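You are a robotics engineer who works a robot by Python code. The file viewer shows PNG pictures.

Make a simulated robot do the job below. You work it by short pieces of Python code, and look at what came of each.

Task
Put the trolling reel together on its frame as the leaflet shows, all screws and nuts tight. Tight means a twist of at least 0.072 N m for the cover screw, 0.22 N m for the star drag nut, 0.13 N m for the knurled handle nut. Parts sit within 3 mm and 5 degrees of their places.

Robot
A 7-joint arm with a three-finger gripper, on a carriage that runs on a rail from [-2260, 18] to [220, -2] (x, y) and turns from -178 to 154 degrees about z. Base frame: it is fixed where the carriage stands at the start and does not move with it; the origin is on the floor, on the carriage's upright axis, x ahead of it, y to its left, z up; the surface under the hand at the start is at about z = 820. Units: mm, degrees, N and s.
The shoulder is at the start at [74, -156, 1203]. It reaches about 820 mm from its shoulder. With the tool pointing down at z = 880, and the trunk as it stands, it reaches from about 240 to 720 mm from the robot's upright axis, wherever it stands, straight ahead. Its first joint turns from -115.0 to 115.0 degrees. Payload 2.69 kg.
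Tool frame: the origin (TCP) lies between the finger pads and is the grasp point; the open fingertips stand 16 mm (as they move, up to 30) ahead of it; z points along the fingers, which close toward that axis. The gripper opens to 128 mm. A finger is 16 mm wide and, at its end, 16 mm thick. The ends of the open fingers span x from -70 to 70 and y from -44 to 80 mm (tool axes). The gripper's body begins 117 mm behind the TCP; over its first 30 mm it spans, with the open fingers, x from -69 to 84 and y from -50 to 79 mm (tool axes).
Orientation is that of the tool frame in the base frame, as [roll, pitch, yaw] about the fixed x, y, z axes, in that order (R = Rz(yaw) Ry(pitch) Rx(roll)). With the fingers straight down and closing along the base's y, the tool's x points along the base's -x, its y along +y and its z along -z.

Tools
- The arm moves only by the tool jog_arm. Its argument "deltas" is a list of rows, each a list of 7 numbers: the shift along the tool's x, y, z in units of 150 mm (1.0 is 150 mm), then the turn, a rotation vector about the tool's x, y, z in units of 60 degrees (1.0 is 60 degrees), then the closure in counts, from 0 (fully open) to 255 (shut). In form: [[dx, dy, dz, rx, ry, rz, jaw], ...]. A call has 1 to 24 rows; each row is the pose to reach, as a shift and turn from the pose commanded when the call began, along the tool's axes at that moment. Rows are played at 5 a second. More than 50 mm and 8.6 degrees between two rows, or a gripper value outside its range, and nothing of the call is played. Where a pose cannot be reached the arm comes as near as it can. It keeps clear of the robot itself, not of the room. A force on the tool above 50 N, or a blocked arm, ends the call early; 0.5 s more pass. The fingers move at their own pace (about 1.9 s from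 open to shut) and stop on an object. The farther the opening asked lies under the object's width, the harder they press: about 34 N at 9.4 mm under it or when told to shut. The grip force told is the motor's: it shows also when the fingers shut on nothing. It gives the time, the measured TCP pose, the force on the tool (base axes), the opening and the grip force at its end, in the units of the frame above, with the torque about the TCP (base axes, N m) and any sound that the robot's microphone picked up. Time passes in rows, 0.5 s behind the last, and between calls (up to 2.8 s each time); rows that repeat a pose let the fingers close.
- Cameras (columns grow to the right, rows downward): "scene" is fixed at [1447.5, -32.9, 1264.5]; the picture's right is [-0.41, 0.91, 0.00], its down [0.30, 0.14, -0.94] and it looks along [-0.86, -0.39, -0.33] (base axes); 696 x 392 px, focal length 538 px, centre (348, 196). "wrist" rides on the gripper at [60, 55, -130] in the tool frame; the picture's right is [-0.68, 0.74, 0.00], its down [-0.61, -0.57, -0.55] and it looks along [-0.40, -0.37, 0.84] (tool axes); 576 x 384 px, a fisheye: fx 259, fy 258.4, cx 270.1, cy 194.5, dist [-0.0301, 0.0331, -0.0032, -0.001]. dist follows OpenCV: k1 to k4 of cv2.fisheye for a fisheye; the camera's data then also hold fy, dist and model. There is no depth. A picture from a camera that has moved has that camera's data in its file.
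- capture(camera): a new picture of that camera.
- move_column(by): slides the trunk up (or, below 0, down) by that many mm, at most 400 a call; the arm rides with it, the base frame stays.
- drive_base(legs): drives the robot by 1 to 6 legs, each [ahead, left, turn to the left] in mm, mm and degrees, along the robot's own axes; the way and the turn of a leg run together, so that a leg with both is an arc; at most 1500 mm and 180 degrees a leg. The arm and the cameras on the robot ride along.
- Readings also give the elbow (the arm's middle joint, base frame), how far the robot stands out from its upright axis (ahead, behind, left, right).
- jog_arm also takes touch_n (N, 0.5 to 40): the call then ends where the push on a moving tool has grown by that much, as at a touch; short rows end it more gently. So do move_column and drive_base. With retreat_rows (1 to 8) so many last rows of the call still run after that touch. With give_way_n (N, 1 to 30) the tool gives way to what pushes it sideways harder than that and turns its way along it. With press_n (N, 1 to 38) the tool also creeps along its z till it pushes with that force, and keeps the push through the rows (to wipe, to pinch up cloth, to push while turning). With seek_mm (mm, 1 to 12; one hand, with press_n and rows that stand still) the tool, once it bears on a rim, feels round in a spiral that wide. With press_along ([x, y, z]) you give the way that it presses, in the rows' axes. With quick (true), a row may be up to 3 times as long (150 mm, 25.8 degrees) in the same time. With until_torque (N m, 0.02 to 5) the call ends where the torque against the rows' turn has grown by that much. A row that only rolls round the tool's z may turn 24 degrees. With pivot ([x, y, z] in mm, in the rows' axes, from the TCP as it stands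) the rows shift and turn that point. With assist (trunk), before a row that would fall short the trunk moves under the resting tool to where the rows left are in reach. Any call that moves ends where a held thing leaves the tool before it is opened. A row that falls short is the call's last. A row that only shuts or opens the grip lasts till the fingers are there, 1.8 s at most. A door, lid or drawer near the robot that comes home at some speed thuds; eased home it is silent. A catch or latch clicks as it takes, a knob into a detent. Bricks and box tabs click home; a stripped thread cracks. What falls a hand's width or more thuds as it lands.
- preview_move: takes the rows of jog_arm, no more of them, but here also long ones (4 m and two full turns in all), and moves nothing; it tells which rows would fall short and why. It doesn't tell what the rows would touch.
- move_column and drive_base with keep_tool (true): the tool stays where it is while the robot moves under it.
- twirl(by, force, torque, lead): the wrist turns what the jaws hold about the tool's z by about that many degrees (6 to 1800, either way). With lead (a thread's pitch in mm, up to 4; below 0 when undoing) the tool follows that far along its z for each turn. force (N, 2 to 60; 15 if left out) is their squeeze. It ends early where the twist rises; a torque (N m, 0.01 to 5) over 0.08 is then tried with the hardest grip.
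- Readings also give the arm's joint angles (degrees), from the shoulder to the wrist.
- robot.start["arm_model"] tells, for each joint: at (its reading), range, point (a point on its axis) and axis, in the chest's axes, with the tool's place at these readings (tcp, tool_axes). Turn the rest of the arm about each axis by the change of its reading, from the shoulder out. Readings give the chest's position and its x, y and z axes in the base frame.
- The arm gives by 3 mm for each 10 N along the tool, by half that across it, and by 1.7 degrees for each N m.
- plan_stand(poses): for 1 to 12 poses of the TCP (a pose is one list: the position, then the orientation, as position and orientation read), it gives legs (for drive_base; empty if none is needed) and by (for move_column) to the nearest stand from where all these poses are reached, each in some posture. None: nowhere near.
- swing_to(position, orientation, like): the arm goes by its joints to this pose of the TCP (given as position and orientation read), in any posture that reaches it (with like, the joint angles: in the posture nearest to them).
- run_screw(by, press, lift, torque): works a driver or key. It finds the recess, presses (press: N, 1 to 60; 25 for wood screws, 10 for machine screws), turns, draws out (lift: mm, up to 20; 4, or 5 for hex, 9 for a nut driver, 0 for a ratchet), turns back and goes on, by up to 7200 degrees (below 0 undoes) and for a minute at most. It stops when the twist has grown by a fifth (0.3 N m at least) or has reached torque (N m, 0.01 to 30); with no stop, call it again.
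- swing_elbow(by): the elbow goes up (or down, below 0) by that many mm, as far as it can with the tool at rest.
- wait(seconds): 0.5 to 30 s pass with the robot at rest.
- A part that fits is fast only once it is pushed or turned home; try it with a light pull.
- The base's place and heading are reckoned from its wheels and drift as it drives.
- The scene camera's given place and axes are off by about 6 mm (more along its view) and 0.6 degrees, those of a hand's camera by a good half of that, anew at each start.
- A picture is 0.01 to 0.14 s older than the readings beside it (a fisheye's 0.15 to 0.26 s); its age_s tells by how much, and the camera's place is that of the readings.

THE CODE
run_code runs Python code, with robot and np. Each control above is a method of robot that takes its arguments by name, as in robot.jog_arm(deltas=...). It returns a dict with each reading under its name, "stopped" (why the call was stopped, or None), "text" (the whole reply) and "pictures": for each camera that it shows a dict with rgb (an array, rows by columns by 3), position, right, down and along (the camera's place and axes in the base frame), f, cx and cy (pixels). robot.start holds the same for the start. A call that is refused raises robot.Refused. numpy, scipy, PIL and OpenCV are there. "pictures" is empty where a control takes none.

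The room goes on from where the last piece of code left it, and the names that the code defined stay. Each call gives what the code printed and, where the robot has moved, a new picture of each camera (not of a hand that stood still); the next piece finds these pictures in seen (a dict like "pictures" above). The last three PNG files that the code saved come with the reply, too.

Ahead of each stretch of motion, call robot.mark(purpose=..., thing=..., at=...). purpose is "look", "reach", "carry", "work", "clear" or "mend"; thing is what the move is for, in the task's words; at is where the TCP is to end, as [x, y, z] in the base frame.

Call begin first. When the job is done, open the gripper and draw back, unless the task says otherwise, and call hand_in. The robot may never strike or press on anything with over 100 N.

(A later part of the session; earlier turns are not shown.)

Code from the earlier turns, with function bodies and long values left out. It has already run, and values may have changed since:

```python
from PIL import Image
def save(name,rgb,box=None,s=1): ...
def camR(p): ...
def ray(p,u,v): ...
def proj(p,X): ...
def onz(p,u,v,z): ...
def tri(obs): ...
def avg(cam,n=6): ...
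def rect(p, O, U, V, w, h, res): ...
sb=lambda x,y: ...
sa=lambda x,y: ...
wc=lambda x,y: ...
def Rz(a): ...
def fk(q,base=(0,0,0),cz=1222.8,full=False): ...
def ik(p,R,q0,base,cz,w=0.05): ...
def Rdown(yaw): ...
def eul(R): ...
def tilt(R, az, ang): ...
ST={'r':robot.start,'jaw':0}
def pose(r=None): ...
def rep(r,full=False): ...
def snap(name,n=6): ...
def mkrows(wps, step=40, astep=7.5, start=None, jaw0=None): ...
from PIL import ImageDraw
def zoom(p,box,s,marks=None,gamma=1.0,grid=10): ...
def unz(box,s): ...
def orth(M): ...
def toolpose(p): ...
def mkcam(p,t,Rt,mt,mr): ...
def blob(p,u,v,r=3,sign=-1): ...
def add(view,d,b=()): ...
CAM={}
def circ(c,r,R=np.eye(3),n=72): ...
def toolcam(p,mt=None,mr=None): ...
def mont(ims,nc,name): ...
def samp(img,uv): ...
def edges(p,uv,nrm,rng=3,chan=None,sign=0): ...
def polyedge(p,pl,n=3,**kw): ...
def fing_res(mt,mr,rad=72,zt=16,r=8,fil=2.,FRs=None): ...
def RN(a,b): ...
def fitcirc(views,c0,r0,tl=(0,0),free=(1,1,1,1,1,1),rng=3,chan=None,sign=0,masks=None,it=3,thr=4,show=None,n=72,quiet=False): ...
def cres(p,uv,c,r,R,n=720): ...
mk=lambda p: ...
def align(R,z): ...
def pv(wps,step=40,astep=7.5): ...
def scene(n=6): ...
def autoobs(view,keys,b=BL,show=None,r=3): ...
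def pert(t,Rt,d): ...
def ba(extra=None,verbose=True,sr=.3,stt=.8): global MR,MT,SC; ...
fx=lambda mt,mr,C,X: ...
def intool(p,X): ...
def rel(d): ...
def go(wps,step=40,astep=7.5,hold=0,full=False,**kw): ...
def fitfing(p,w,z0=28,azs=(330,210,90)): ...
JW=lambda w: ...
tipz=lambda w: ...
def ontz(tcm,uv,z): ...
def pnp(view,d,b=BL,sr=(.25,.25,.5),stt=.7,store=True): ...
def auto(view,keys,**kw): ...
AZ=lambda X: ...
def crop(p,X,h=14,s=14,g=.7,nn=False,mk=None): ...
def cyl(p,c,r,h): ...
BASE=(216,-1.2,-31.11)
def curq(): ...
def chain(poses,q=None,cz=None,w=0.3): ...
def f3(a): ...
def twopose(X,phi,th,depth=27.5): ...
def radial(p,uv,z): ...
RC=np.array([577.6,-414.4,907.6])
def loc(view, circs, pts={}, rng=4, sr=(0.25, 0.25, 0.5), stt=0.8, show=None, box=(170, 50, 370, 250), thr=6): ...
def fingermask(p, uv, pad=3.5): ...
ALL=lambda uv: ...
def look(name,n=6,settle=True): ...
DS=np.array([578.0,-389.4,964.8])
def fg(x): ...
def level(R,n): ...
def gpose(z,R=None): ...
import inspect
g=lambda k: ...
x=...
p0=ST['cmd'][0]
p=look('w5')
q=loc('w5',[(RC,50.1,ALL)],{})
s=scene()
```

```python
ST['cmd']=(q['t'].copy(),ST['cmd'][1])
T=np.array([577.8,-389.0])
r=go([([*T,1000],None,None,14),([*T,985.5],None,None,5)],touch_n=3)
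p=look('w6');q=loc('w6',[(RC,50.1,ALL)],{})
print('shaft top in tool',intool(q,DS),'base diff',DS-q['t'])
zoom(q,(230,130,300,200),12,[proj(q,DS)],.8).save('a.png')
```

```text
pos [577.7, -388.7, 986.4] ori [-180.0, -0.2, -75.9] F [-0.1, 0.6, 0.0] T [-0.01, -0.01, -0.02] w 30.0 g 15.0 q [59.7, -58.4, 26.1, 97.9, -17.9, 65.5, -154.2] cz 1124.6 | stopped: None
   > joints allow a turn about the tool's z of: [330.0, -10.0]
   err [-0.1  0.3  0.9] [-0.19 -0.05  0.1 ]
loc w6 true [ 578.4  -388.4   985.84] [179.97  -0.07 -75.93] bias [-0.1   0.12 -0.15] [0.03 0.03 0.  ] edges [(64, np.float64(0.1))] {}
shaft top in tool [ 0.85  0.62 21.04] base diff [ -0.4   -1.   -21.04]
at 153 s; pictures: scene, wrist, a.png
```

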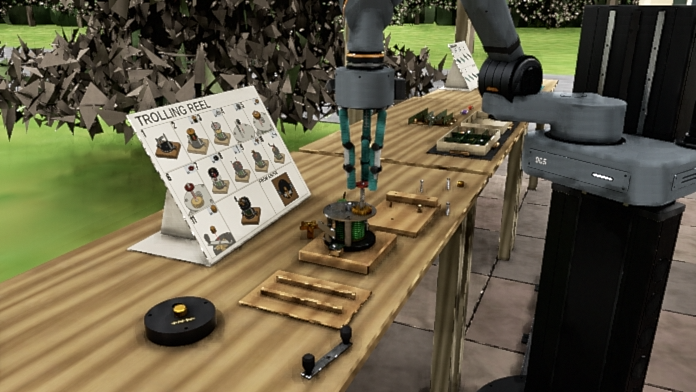

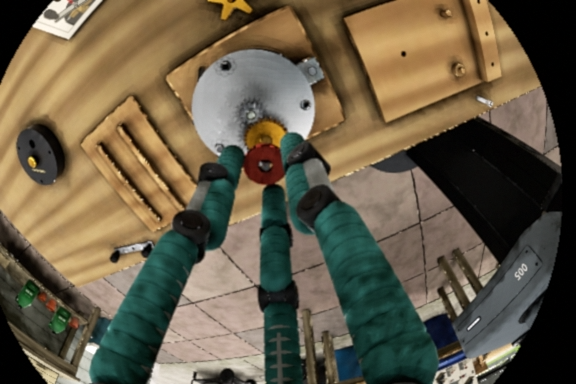

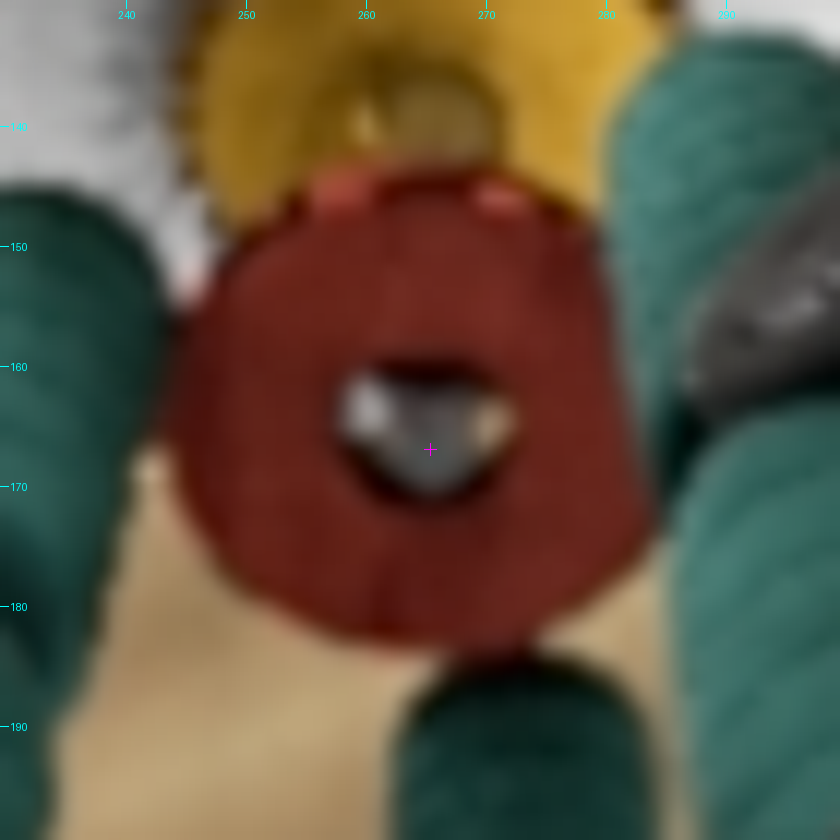

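```python
p0=ST['cmd'][0]
r=go([(p0+[-.3,-.7,-3],None,None,3),(p0+[-.3,-.7,-15],Rdown(287),None,3),(p0+[-.3,-.7,-35.5],Rdown(290),None,5)],touch_n=3)
p=look('w7');q=loc('w7',[(RC,50.1,ALL)],{})
print('base diff',DS-q['t'])
zoom(q,(210,110,320,220),8,[proj(q,DS)],.8).save('a.png')
```

```text
pos [577.0, -389.2, 978.4] ori [180.0, 0.1, -74.5] F [-0.8, 1.1, -0.4] T [0.03, -0.01, 0.0] w 30.0 g 15.0 q [60.1, -58.5, 27.0, 98.5, -17.1, 63.9, -155.6] cz 1124.6 | stopped: stopped in row 5: the force on the tool changed by as much as was asked; the commanded pose now lies on the row's line, as far along as the tool got
   > joints allow a turn about the tool's z of: [330.0, -10.0]
   > stopped in row 5: the force on the tool changed by as much as was asked; the commanded pose now lies on the row's line, as far along as the tool got
   err [-0.5  0.5  0. ] [0.1  0.03 0.47]
loc w7 true [ 578.06 -388.84  978.22] [-179.88    0.08  -74.51] bias [ 0.61 -0.21 -0.06] [-0.02 -0.11  0.03] edges [(62, np.float64(0.09))] {}
base diff [ -0.06  -0.56 -13.42]
at 156 s; pictures: scene, wrist, a.png
```

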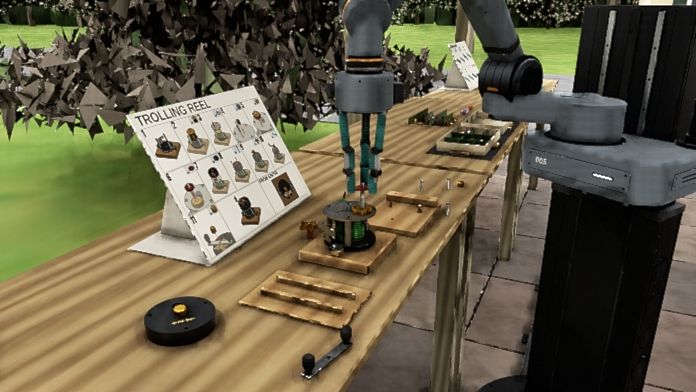

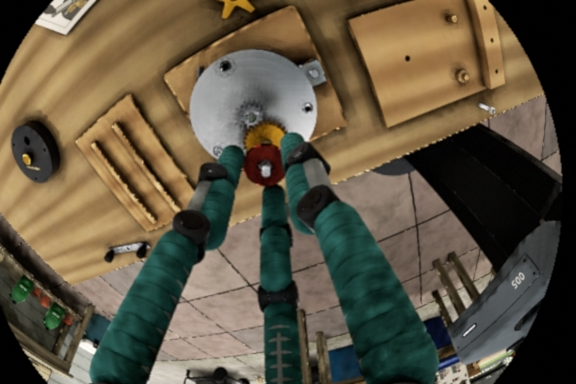

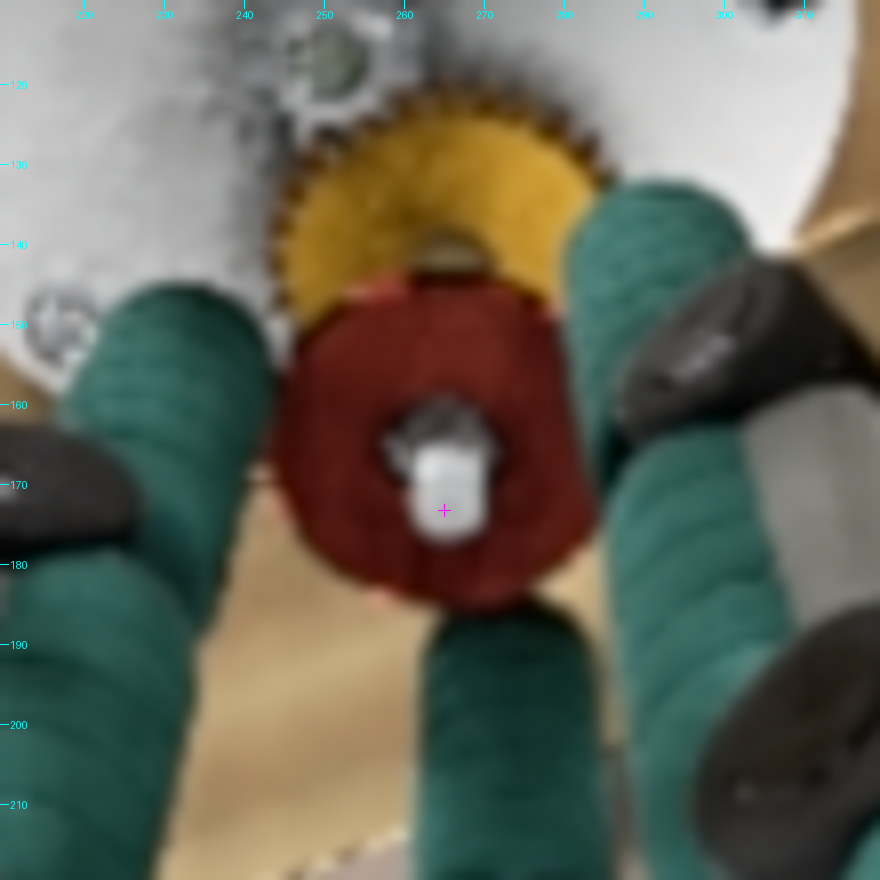

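```python
p0=ST['cmd'][0]
r=go([(p0+[-.2,.1,-8],Rdown(287),None,2),(p0+[-.2,.1,-27.8],Rdown(290),None,5)],touch_n=4)
p=look('w8');q=loc('w8',[(RC,50.1,ALL)],{})
print('base diff',DS-q['t'])
zoom(q,(210,110,320,220),8,[proj(q,DS)],.8).save('a.png')
```

```text
pos [576.5, -389.0, 976.9] ori [-179.9, 0.1, -74.0] F [0.0, 1.0, 0.7] T [0.01, -0.04, 0.03] w 30.0 g 14.6 q [60.1, -58.6, 27.0, 98.7, -17.0, 63.7, -156.0] cz 1124.6 | stopped: stopped in row 3: the force on the tool changed by as much as was asked; the commanded pose now lies on the row's line, as far along as the tool got
   > joints allow a turn about the tool's z of: [330.0, -10.0]
   > stopped in row 3: the force on the tool changed by as much as was asked; the commanded pose now lies on the row's line, as far along as the tool got
   err [-1.   0.7  0. ] [ 0.12 -0.07  0.6 ]
loc w8 true [ 577.47 -388.92  977.27] [-179.65    0.16  -73.41] bias [ 0.95  0.31 -0.06] [ 0.04 -0.17  0.04] edges [(64, np.float64(0.15))] {}
base diff [  0.53  -0.48 -12.47]
at 157 s; pictures: scene, wrist, a.png
```

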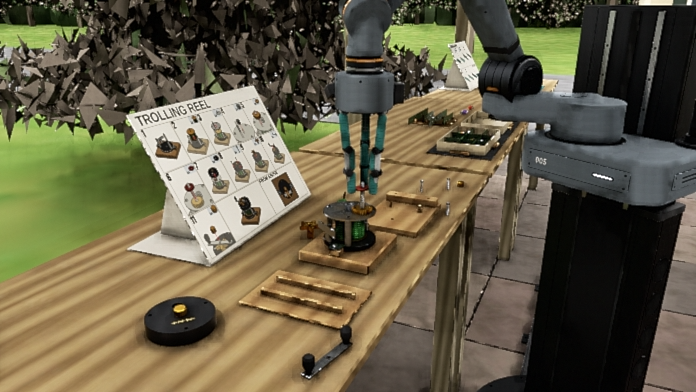

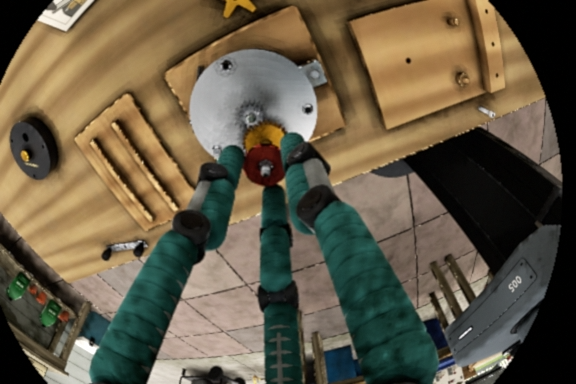

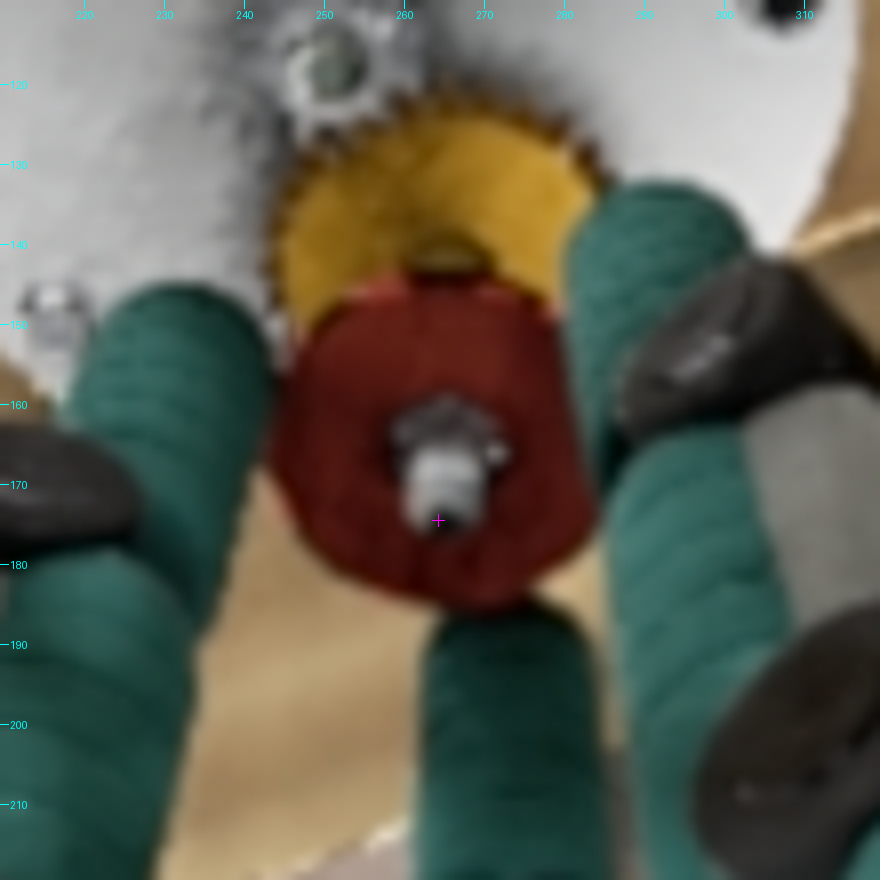

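```python
p0=ST['cmd'][0]
r=go([(p0+[.4,-.3,0],None,None),(p0+[.8,-.6,0],None,None)],hold=4,press_n=3)
p=look('w9');q=loc('w9',[(RC,50.1,ALL)],{})
print('base diff',DS-q['t'])
zoom(q,(210,110,320,220),8,[proj(q,DS)],.8).save('a.png')
```

```text
pos [576.3, -388.2, 973.5] ori [-180.0, 0.3, -73.5] F [-0.3, 2.9, 1.8] T [0.08, 0.02, -0.02] w 30.0 g 14.1 q [60.1, -58.5, 27.4, 98.8, -16.8, 63.2, -156.5] cz 1124.6 | stopped: None
   > mean force: [-0.11, 2.38, 0.6]
   > joints allow a turn about the tool's z of: [330.0, -10.0]
   err [-2.   2.1  0.9] [0.29 0.08 1.1 ]
loc w9 true [ 577.85 -388.66  974.09] [-179.72    0.19  -73.51] bias [ 1.1   0.03 -0.1 ] [-0.02 -0.2   0.04] edges [(61, np.float64(0.12))] {}
base diff [ 0.15 -0.74 -9.29]
at 159 s; pictures: scene, wrist, a.png
```

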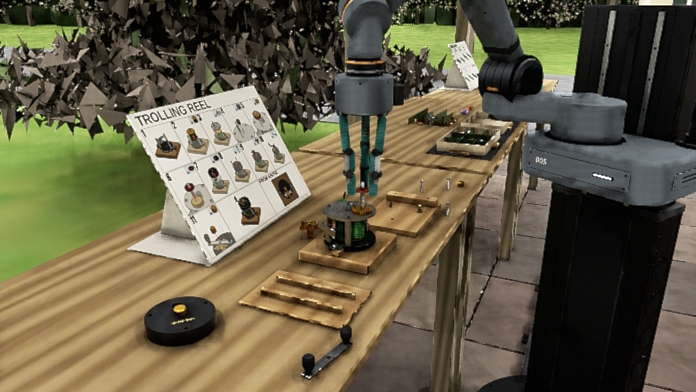

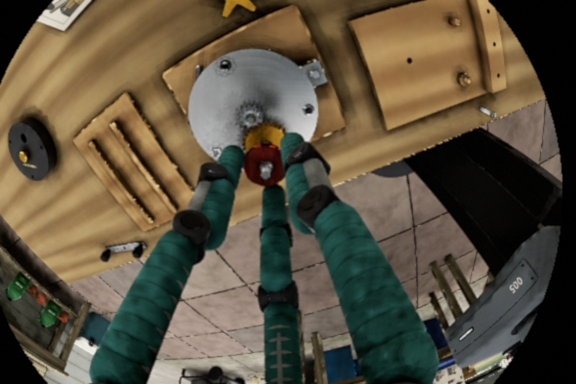

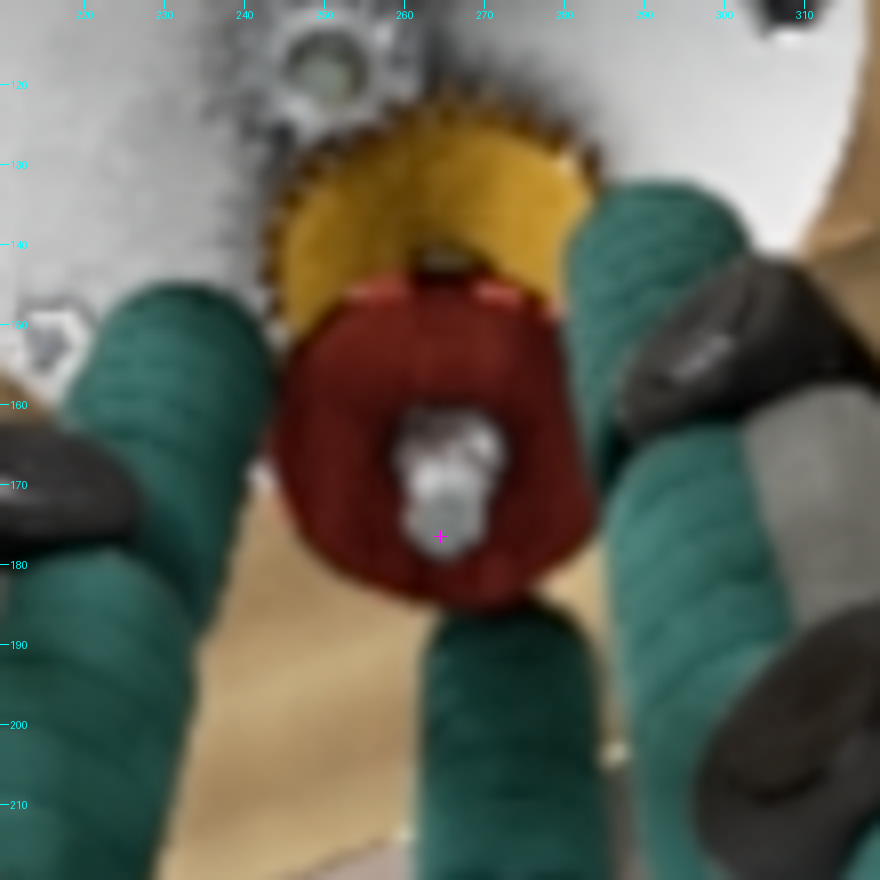

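```python
p0=ST['cmd'][0];dz=950.5-974.0
r=go([(p0+[0,.7,-3],None,None,3),(p0+[0,.7,dz],Rdown(289),None,4)],touch_n=5)
p=look('w10');q=loc('w10',[(RC,50.1,ALL)],{})
print('base diff',DS-q['t'])
zoom(q,(210,110,320,220),8,[proj(q,DS)],.8).save('a.png')
s=scene();zoom(s,(330,170,400,230),10,[],.7).save('b.png')
```

```text
pos [576.2, -388.2, 953.2] ori [-180.0, 0.3, -70.7] F [0.7, 0.0, -0.2] T [0.01, -0.02, -0.03] w 30.0 g 14.4 q [60.8, -59.5, 29.6, 100.6, -15.4, 58.4, -157.6] cz 1124.6 | stopped: stopped in row 8: the force on the tool changed by as much as was asked; the commanded pose now lies on the row's line, as far along as the tool got
   > joints allow a turn about the tool's z of: [330.0, -10.0]
   > stopped in row 8: the force on the tool changed by as much as was asked; the commanded pose now lies on the row's line, as far along as the tool got
   err [-2.1  1.4  0. ] [0.28 0.1  1.02]
loc w10 true [ 577.73 -388.49  953.56] [-179.94    0.12  -70.65] bias [ 0.34 -0.78 -0.44] [-0.11 -0.05  0.02] edges [(60, np.float64(0.11))] {}
base diff [ 0.27 -0.91 11.24]
at 162 s; pictures: scene, wrist, a.png, b.png
```

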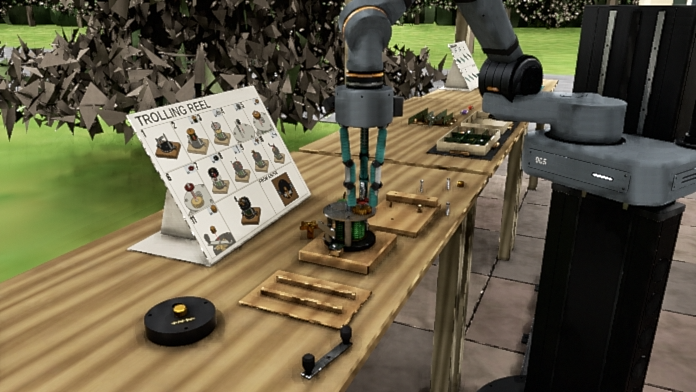

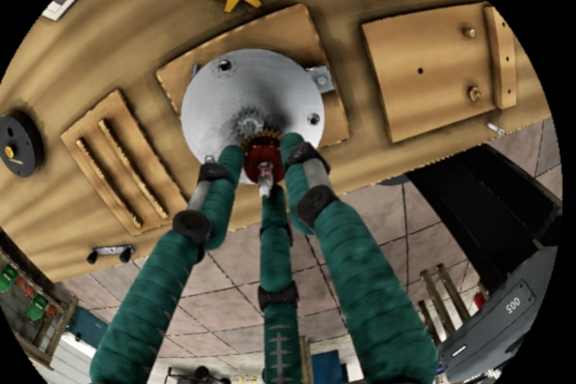

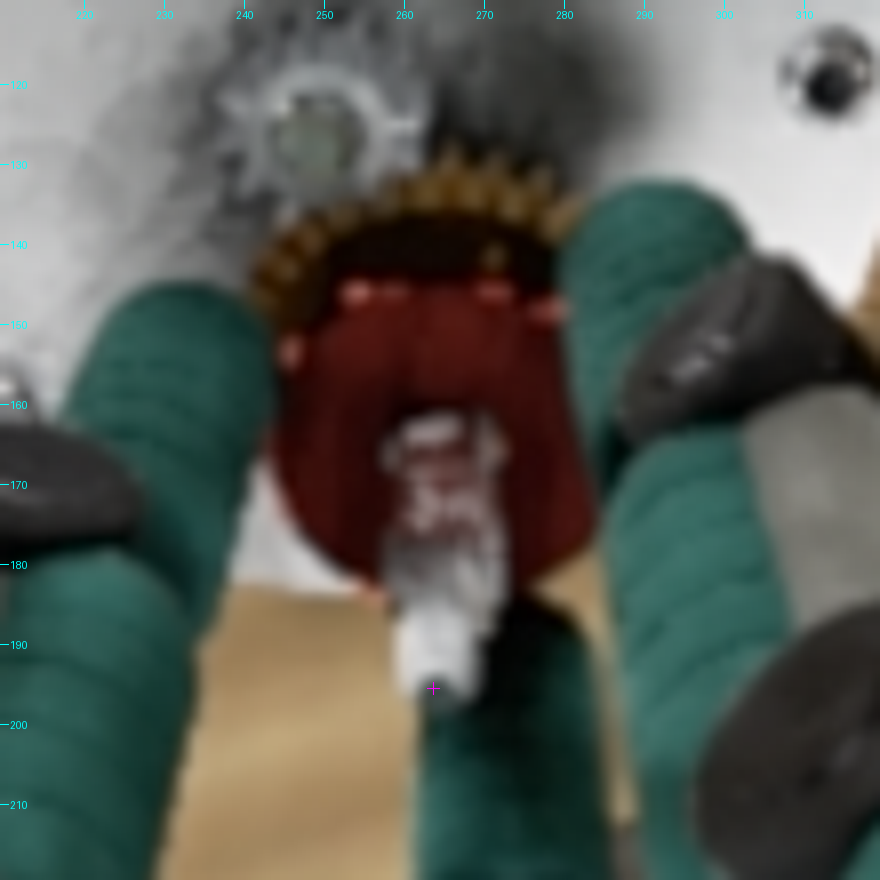

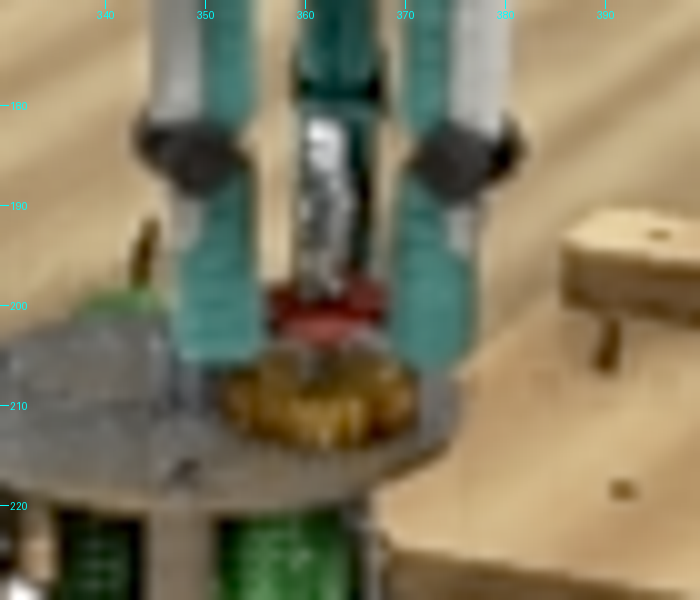

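```python
p0=ST['cmd'][0]
r=go([(p0+[.1,-.3,0],None,None),(p0+[.3,-.5,0],None,None)],hold=5,press_n=3.5)
p=look('w11');q=loc('w11',[(RC,50.1,ALL)],{})
print('base diff',DS-q['t'])
zoom(q,(210,110,320,220),8,[proj(q,DS)],.8).save('a.png')
s=scene();zoom(s,(330,170,400,230),10,[],.7).save('b.png')
```

```text
pos [576.2, -389.1, 948.9] ori [-179.9, 0.4, -70.6] F [0.8, 3.6, 1.6] T [0.04, -0.02, 0.02] w 30.0 g 14.4 q [60.9, -59.5, 30.2, 100.7, -15.0, 57.6, -157.6] cz 1124.6 | stopped: None
   > mean force: [0.15, 3.03, 1.17]
   > joints allow a turn about the tool's z of: [330.0, -10.0]
   err [-2.4  1.   1. ] [0.41 0.03 1.12]
loc w11 true [ 577.6  -388.72  949.25] [-179.69    0.27  -70.5 ] bias [ 1.25 -0.03 -0.77] [ 0.03 -0.18  0.07] edges [(60, np.float64(0.11))] {}
base diff [ 0.4  -0.68 15.55]
at 164 s; pictures: scene, wrist, a.png, b.png
```

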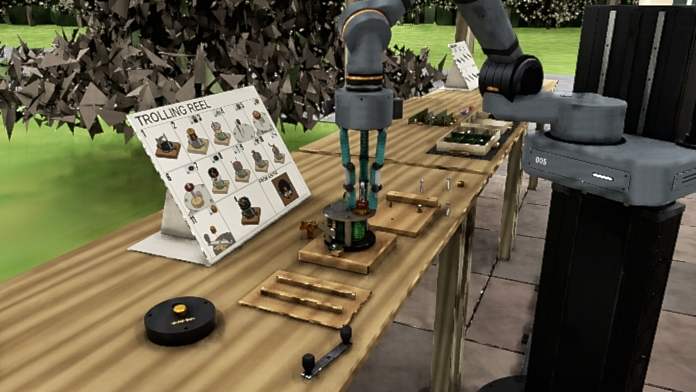

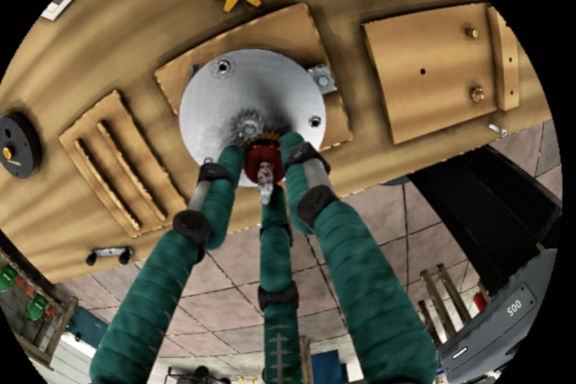

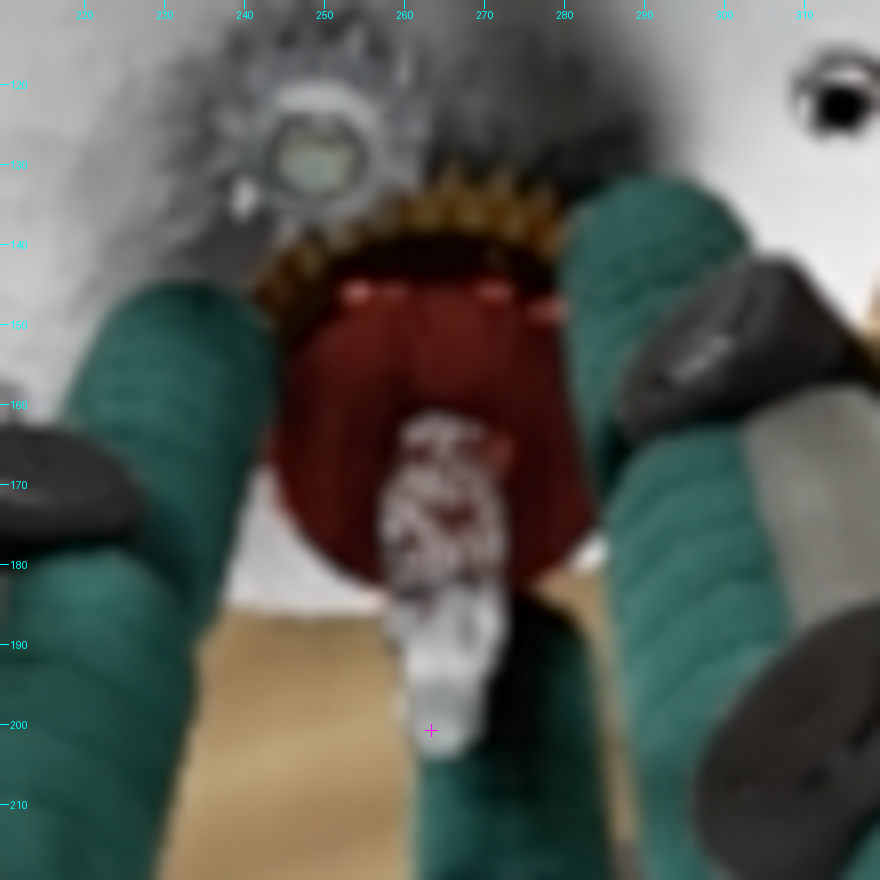

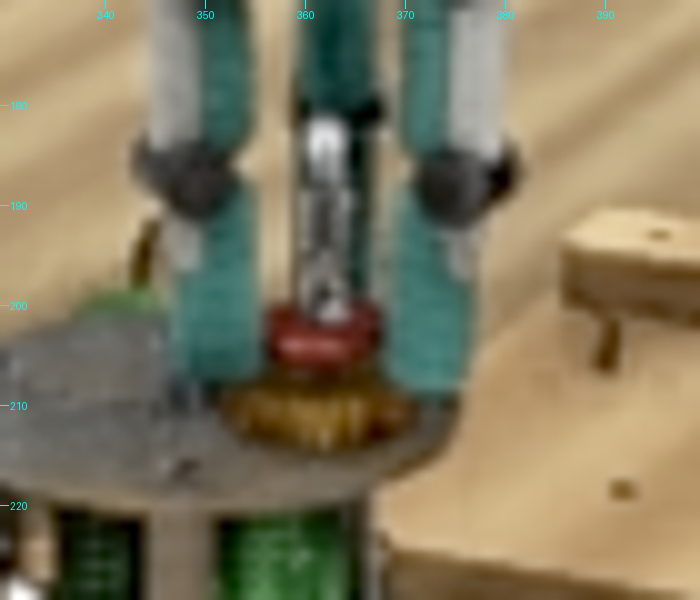

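```python
robot.mark(purpose='clear',thing='drag washer',at=[578,-388.5,950])
p0=ST['cmd'][0]
r=go([(p0+[0,.6,1.5],None,JW(36))],hold=1)
p=look('w12');q=loc('w12',[(RC,50.1,ALL)],{})
zoom(q,(210,110,320,220),8,[proj(q,circ([578,-389.4,920.3],14.5,n=60))],.8).save('a.png')
s=scene();zoom(s,(330,170,400,230),10,[],.7).save('b.png')
```

```text
pos [577.6, -390.0, 950.5] ori [-179.9, 0.4, -70.7] F [0.4, -0.1, 0.6] T [-0.05, -0.01, -0.01] w 36.8 g 0.2 q [60.8, -59.4, 30.1, 100.6, -15.1, 57.8, -157.6] cz 1124.6 | stopped: None
   > joints allow a turn about the tool's z of: [330.0, -10.0]
   err [-1.  -0.5  1.1] [0.41 0.03 1.02]
loc w12 true [ 578.46 -388.88  950.25] [-179.76    0.31  -70.54] bias [ 0.78 -0.01 -0.23] [ 0.03 -0.12  0.05] edges [(61, np.float64(0.12))] {}
at 165 s; pictures: scene, wrist, a.png, b.png
```

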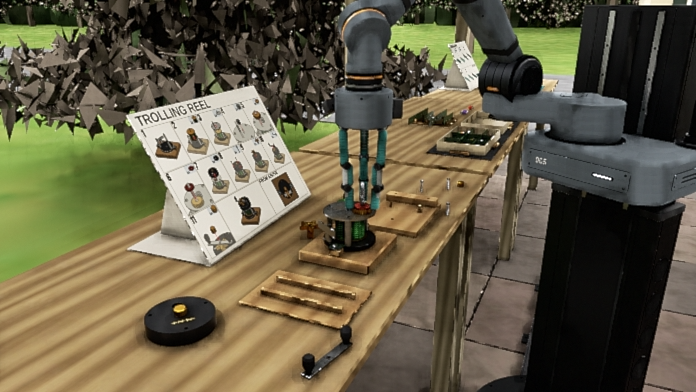

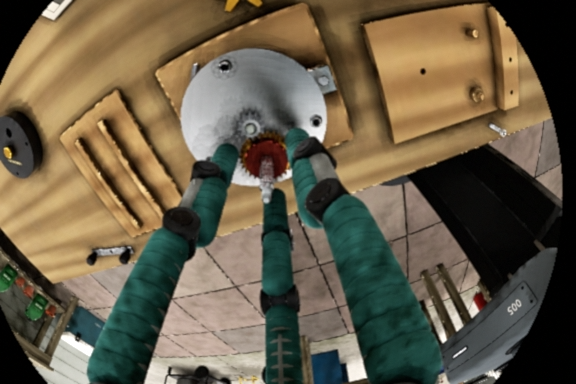

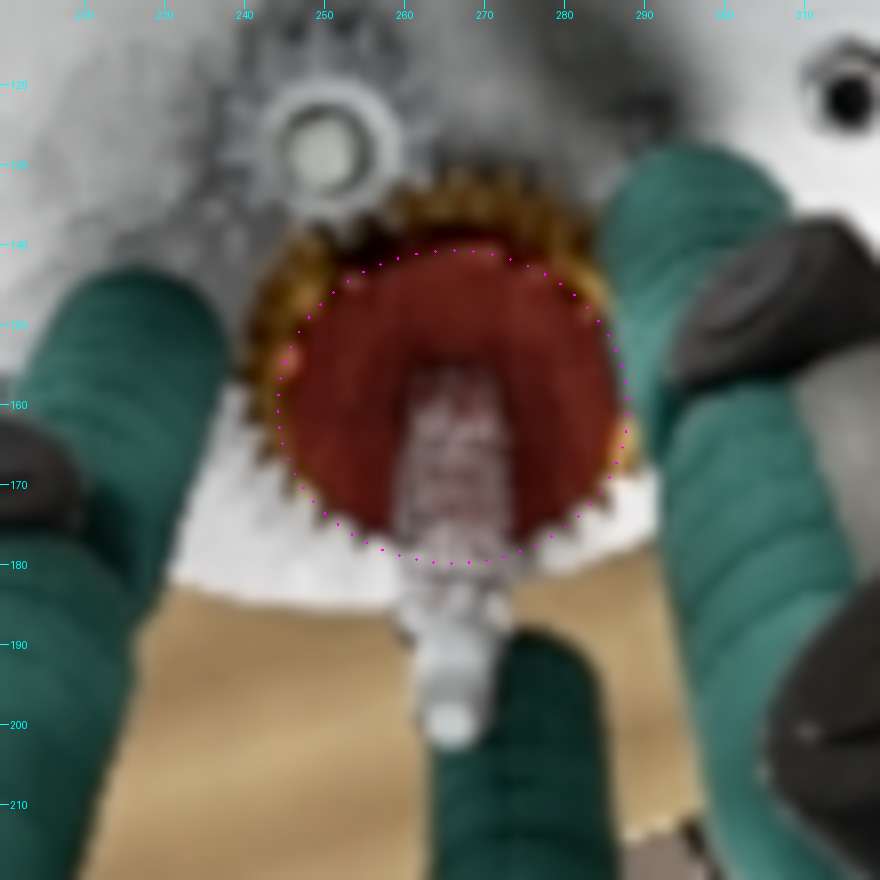

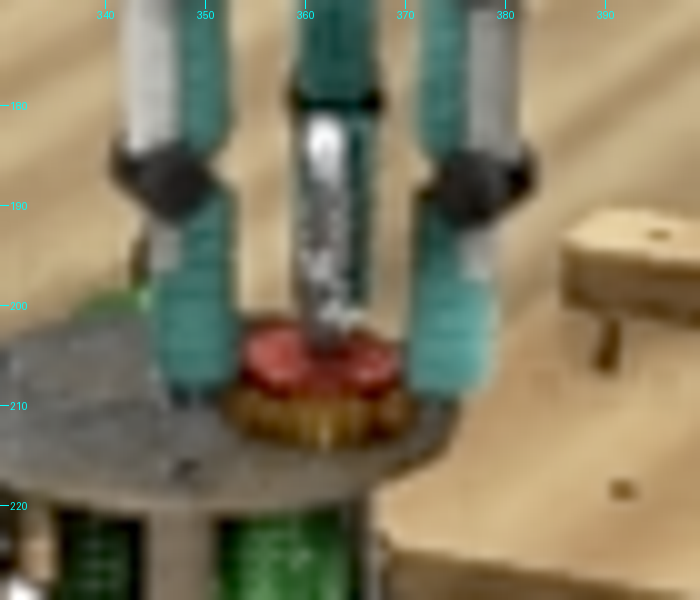

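```python
C0=np.array([914.3,-534.9,843])
L=[]
for k in list(CAM.keys()):
    q=CAM[k]
    try: uv=proj(q,C0)
    except Exception as e: continue
    d=np.linalg.norm(np.array(q['position'])-C0)
    if 10<uv[0]<566 and 10<uv[1]<374: L.append((round(d),k,uv.round(0).tolist()))
print(sorted(L)[:20])
ims=[]
for d,k,uv in sorted(L)[:5]:
    q=CAM[k];h=int(259*75/d)+6;uv=np.array(uv,int)
    ims.append(zoom(q,(uv[0]-h,uv[1]-h,uv[0]+h,uv[1]+h),450/(2*h),[],.5))
s=scene();uv=proj(s,C0).astype(int);ims.append(zoom(s,(uv[0]-45,uv[1]-40,uv[0]+45,uv[1]+50),5,[],.5))
mont(ims,3,'a.png')
```

```text
[(227, 'v18', [84.0, 184.0]), (240, 'v40', [16.0, 88.0]), (251, 'v17', [104.0, 162.0]), (266, 'v39', [48.0, 74.0]), (276, 'v19', [159.0, 241.0]), (441, 'w12', [11.0, 148.0]), (442, 'w11', [11.0, 148.0]), (444, 'w10', [13.0, 148.0]), (445, 'g2', [19.0, 154.0]), (458, 'w9', [26.0, 153.0]), (460, 'w8', [28.0, 151.0]), (461, 'w7', [30.0, 155.0]), (464, 'g1', [35.0, 143.0]), (464, 'v43', [35.0, 142.0]), (467, 'w6', [35.0, 158.0]), (469, 'v42', [39.0, 140.0]), (477, 'v37', [144.0, 297.0]), (479, 'v8', [344.0, 323.0]), (481, 'v41', [42.0, 142.0]), (482, 'v15', [272.0, 335.0])]
at 165 s; pictures: a.png
```

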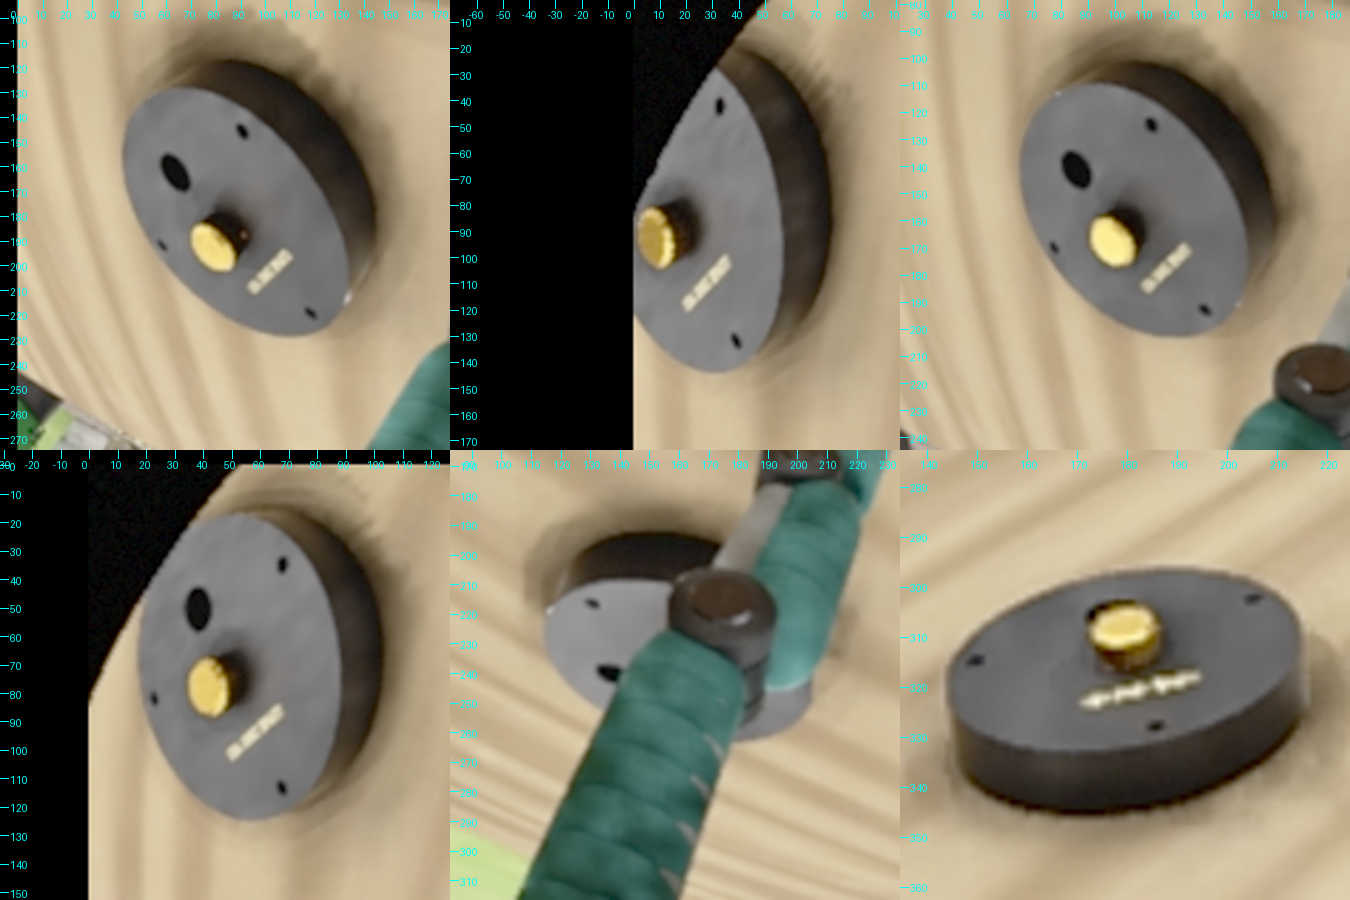

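```python
S=scene()
vs=[CAM['v17'],CAM['v18'],CAM['v39'],S]
ct=fitcirc(vs,[914.3,-534.9,841.5],50,free=(1,1,1,1,0,0),rng=3,show='a.png')
kn=fitcirc(vs,[914.3,-534.9,851.8],9,free=(1,1,1,1,0,0),rng=2,chan=(1,1,-.5),sign=-1,show='b.png')
```

```text
circle [ 913.56 -535.86  842.43   50.14    0.      0.  ] n 288 mad 0.29
circle [ 915.23 -533.74  852.45    9.06    0.      0.  ] n 288 mad 0.39
at 165 s; pictures: a.png, b.png
```

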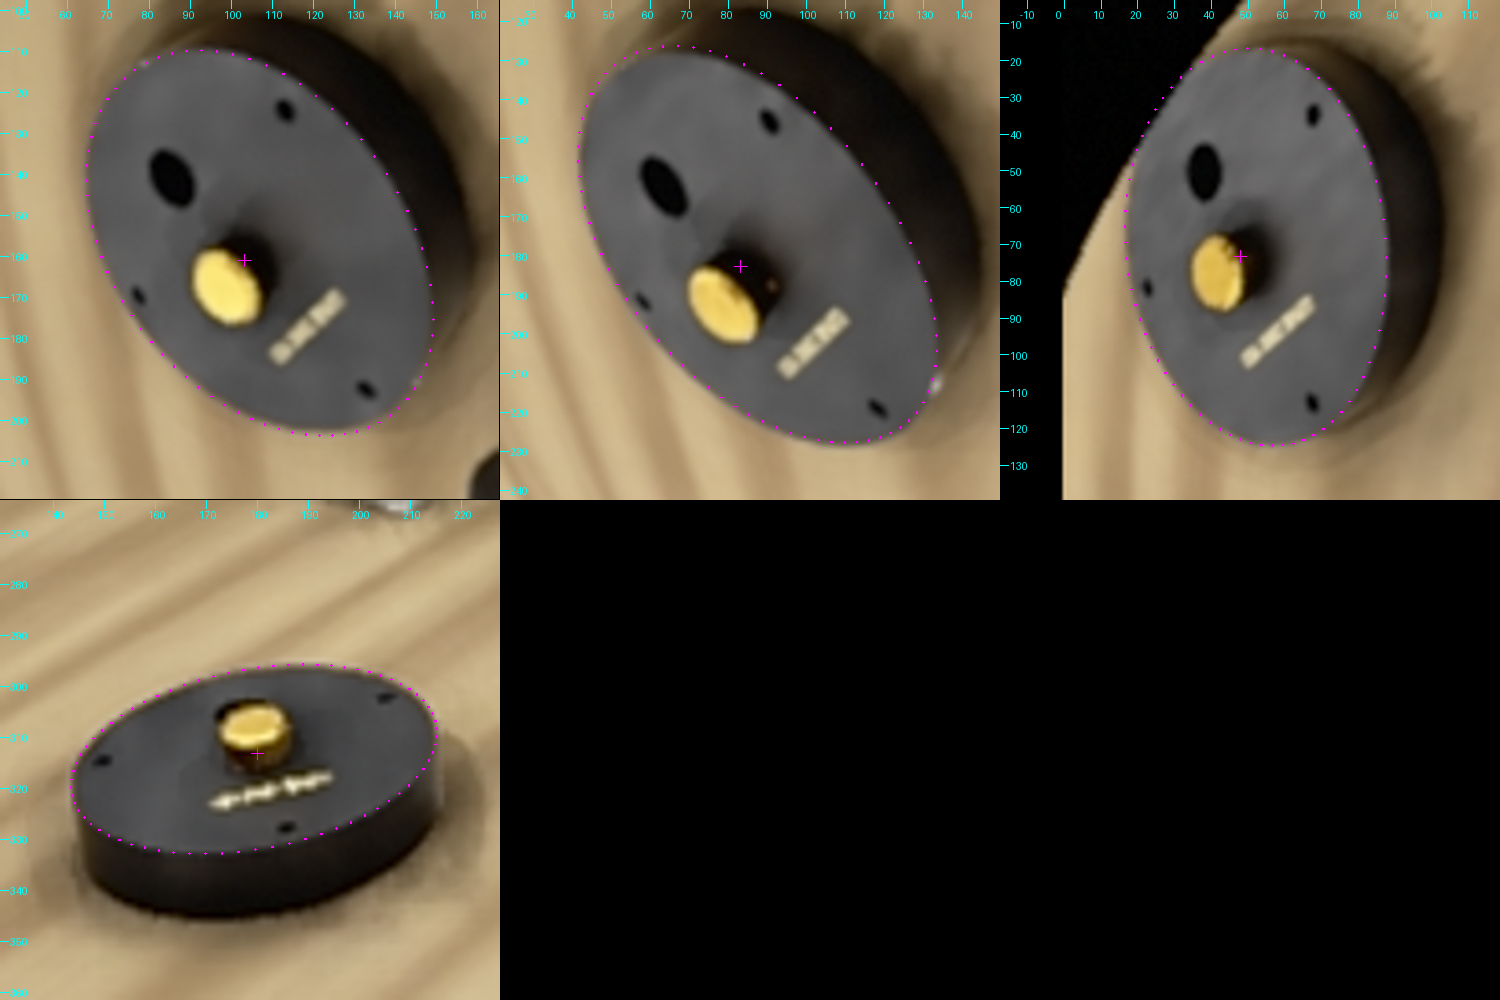

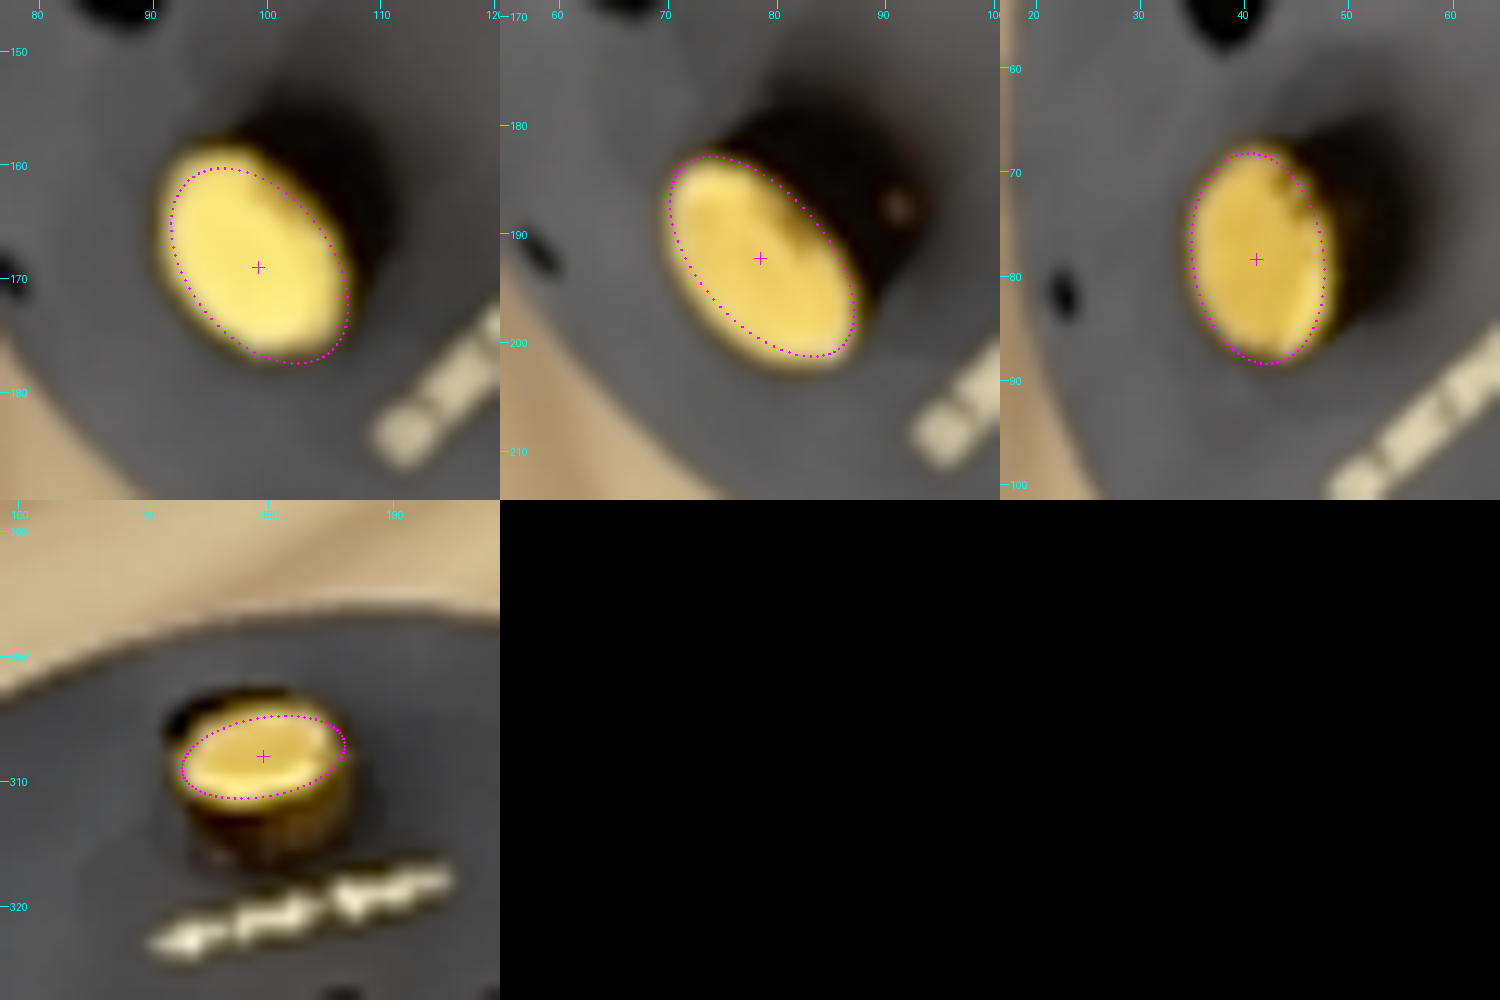

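```python
for p,uvs in ((S,[(149.3,314.6),(205.3,302.3),(185.7,327.7)]),(CAM['v17'],[(85.5,141),(113.3,124.6),(77.4,169.5),(132.8,192.4)])):
    for u,v in uvs:
        X=onz(p,u,v,842.4)-ct[:3];print(X.round(1),round(np.hypot(*X[:2]),1),round(np.degrees(np.arctan2(X[1],X[0])),1))
KN=np.array([914.0,-535.2,847.0])
print(AZ(KN),BASE)
q0=np.array(ST['r']['joint angles'])
def sol(p,R,cz,q0=q0):
    q,e=ik(p,R,q0,BASE,cz,w=0.002);return q.round(0),round(e,1)
for cz in (1124,1100,1060):
  for th in (28,30,32,34,36,38):
    p,R=twopose(KN,AZ(KN)+180,th,29.0)
    print(cz,th,p.round(0),sol(p,R,cz))
```

```text
[ 21.3 -37.9  -0. ] 43.5 -60.7
[-40.1  14.2  -0. ] 42.6 160.5
[26.4 32.7 -0. ] 42.1 51.1
[-16.3 -19.9  -0. ] 25.8 -129.3
[-40.4  13.6  -0. ] 42.6 161.3
[ 21.1 -36.9  -0. ] 42.5 -60.3
[26.2 32.2 -0. ] 41.5 50.8
-37.41754203733141 (216, -1.2, -31.11)
1124 28 [ 910. -532.  877.] (array([   7.,   -0.,   83.,   16.,  -17.,   62., -168.]), np.float64(0.5))
1124 30 [ 909. -531.  877.] (array([  19.,  -15.,   77.,   31.,  -15.,   49., -159.]), np.float64(0.0))
1124 32 [ 908. -531.  877.] (array([  24.,  -22.,   74.,   38.,  -15.,   42., -154.]), np.float64(0.0))
1124 34 [ 907. -530.  876.] (array([  28.,  -27.,   73.,   42.,  -15.,   36., -149.]), np.float64(0.0))
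1124 36 [ 907. -530.  876.] (array([  31.,  -31.,   72.,   46.,  -17.,   31., -145.]), np.float64(0.0))
1124 38 [ 906. -529.  876.] (array([  34.,  -35.,   71.,   49.,  -19.,   26., -139.]), np.float64(0.0))
1100 28 [ 910. -532.  877.] (array([   7.,   -0.,   80.,   16.,  -18.,   66., -169.]), np.float64(0.9))
1100 30 [ 909. -531.  877.] (array([  18.,  -15.,   74.,   31.,  -16.,   53., -160.]), np.float64(0.0))
1100 32 [ 908. -531.  877.] (array([  24.,  -22.,   72.,   38.,  -16.,   45., -155.]), np.float64(0.0))
1100 34 [ 907. -530.  876.] (array([  28.,  -27.,   70.,   43.,  -16.,   39., -151.]), np.float64(0.0))
1100 36 [ 907. -530.  876.] (array([  31.,  -31.,   69.,   47.,  -17.,   34., -146.]), np.float64(0.0))
1100 38 [ 906. -529.  876.] (array([  34.,  -35.,   68.,   50.,  -18.,   29., -141.]), np.float64(0.0))
1060 28 [ 910. -532.  877.] (array([   7.,   -0.,   76.,   16.,  -19.,   70., -170.]), np.float64(3.4))
1060 30 [ 909. -531.  877.] (array([  16.,  -12.,   71.,   28.,  -17.,   60., -163.]), np.float64(0.0))
1060 32 [ 908. -531.  877.] (array([  22.,  -20.,   68.,   36.,  -17.,   51., -158.]), np.float64(0.0))
1060 34 [ 907. -530.  876.] (array([  27.,  -26.,   66.,   42.,  -16.,   45., -153.]), np.float64(0.0))
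1060 36 [ 907. -530.  876.] (array([  30.,  -30.,   64.,   46.,  -17.,   39., -149.]), np.float64(0.0))
1060 38 [ 906. -529.  876.] (array([  33.,  -34.,   64.,   50.,  -18.,   34., -145.]), np.float64(0.0))
at 165 s; pictures: none, as the robot has not moved
```

```python
KN=np.array([914.0,-535.2,849.5])
phi=AZ(KN)+180
pk,Rk=twopose(KN,phi,32,27.3)
print(pk,eul(Rk))
ST['cmd']=(np.array([578.2,-389.3,950.4]),Rdown(289.4))
wp=[([578.2,-389.3,975],None,JW(36),25),([583,-391,1008],None,JW(36),35),([680,-430,1005],tilt(Rdown(290),-37.4,10),JW(34),45),([800,-485,960],tilt(Rdown(291),-37.4,24),JW(33),45),(pk+[-12,9,32],Rk,JW(32),45)]
pv(wp)
pv(wp+[(pk,Rk,None)])
# plan view of the bench
p=CAM['v39']
ims=[]
for k in ['w5','v17']:
    im=Image.fromarray((255*(rect(CAM[k],[560,-300,822],[1,0,0],[0,-1,0],420,360,0.6)/255.)**.8).astype('uint8'));d=ImageDraw.Draw(im)
    for x in range(600,980,50): d.line([(x-560)/.6,0,(x-560)/.6,600],fill=(0,255,255));d.text(((x-560)/.6+2,2),str(x),fill=(0,0,255))
    for y in range(-350,-660,-50): d.line([0,(-300-y)/.6,700,(-300-y)/.6],fill=(0,255,255));d.text((2,(-300-y)/.6+2),str(y),fill=(0,0,255))
    c=((690-560)/.6,(548-300)/.6);d.ellipse([c[0]-83,c[1]-83,c[0]+83,c[1]+83],outline=(255,0,0))
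    ims.append(im)
mont(ims,2,'a.png')
```

```text
[ 908.91 -531.3   877.69] [-162.64938523062762, -27.317667603813796, -71.6645355564181]
every row is in reach
every row is in reach
at 165 s; pictures: scene, wrist, a.png
```

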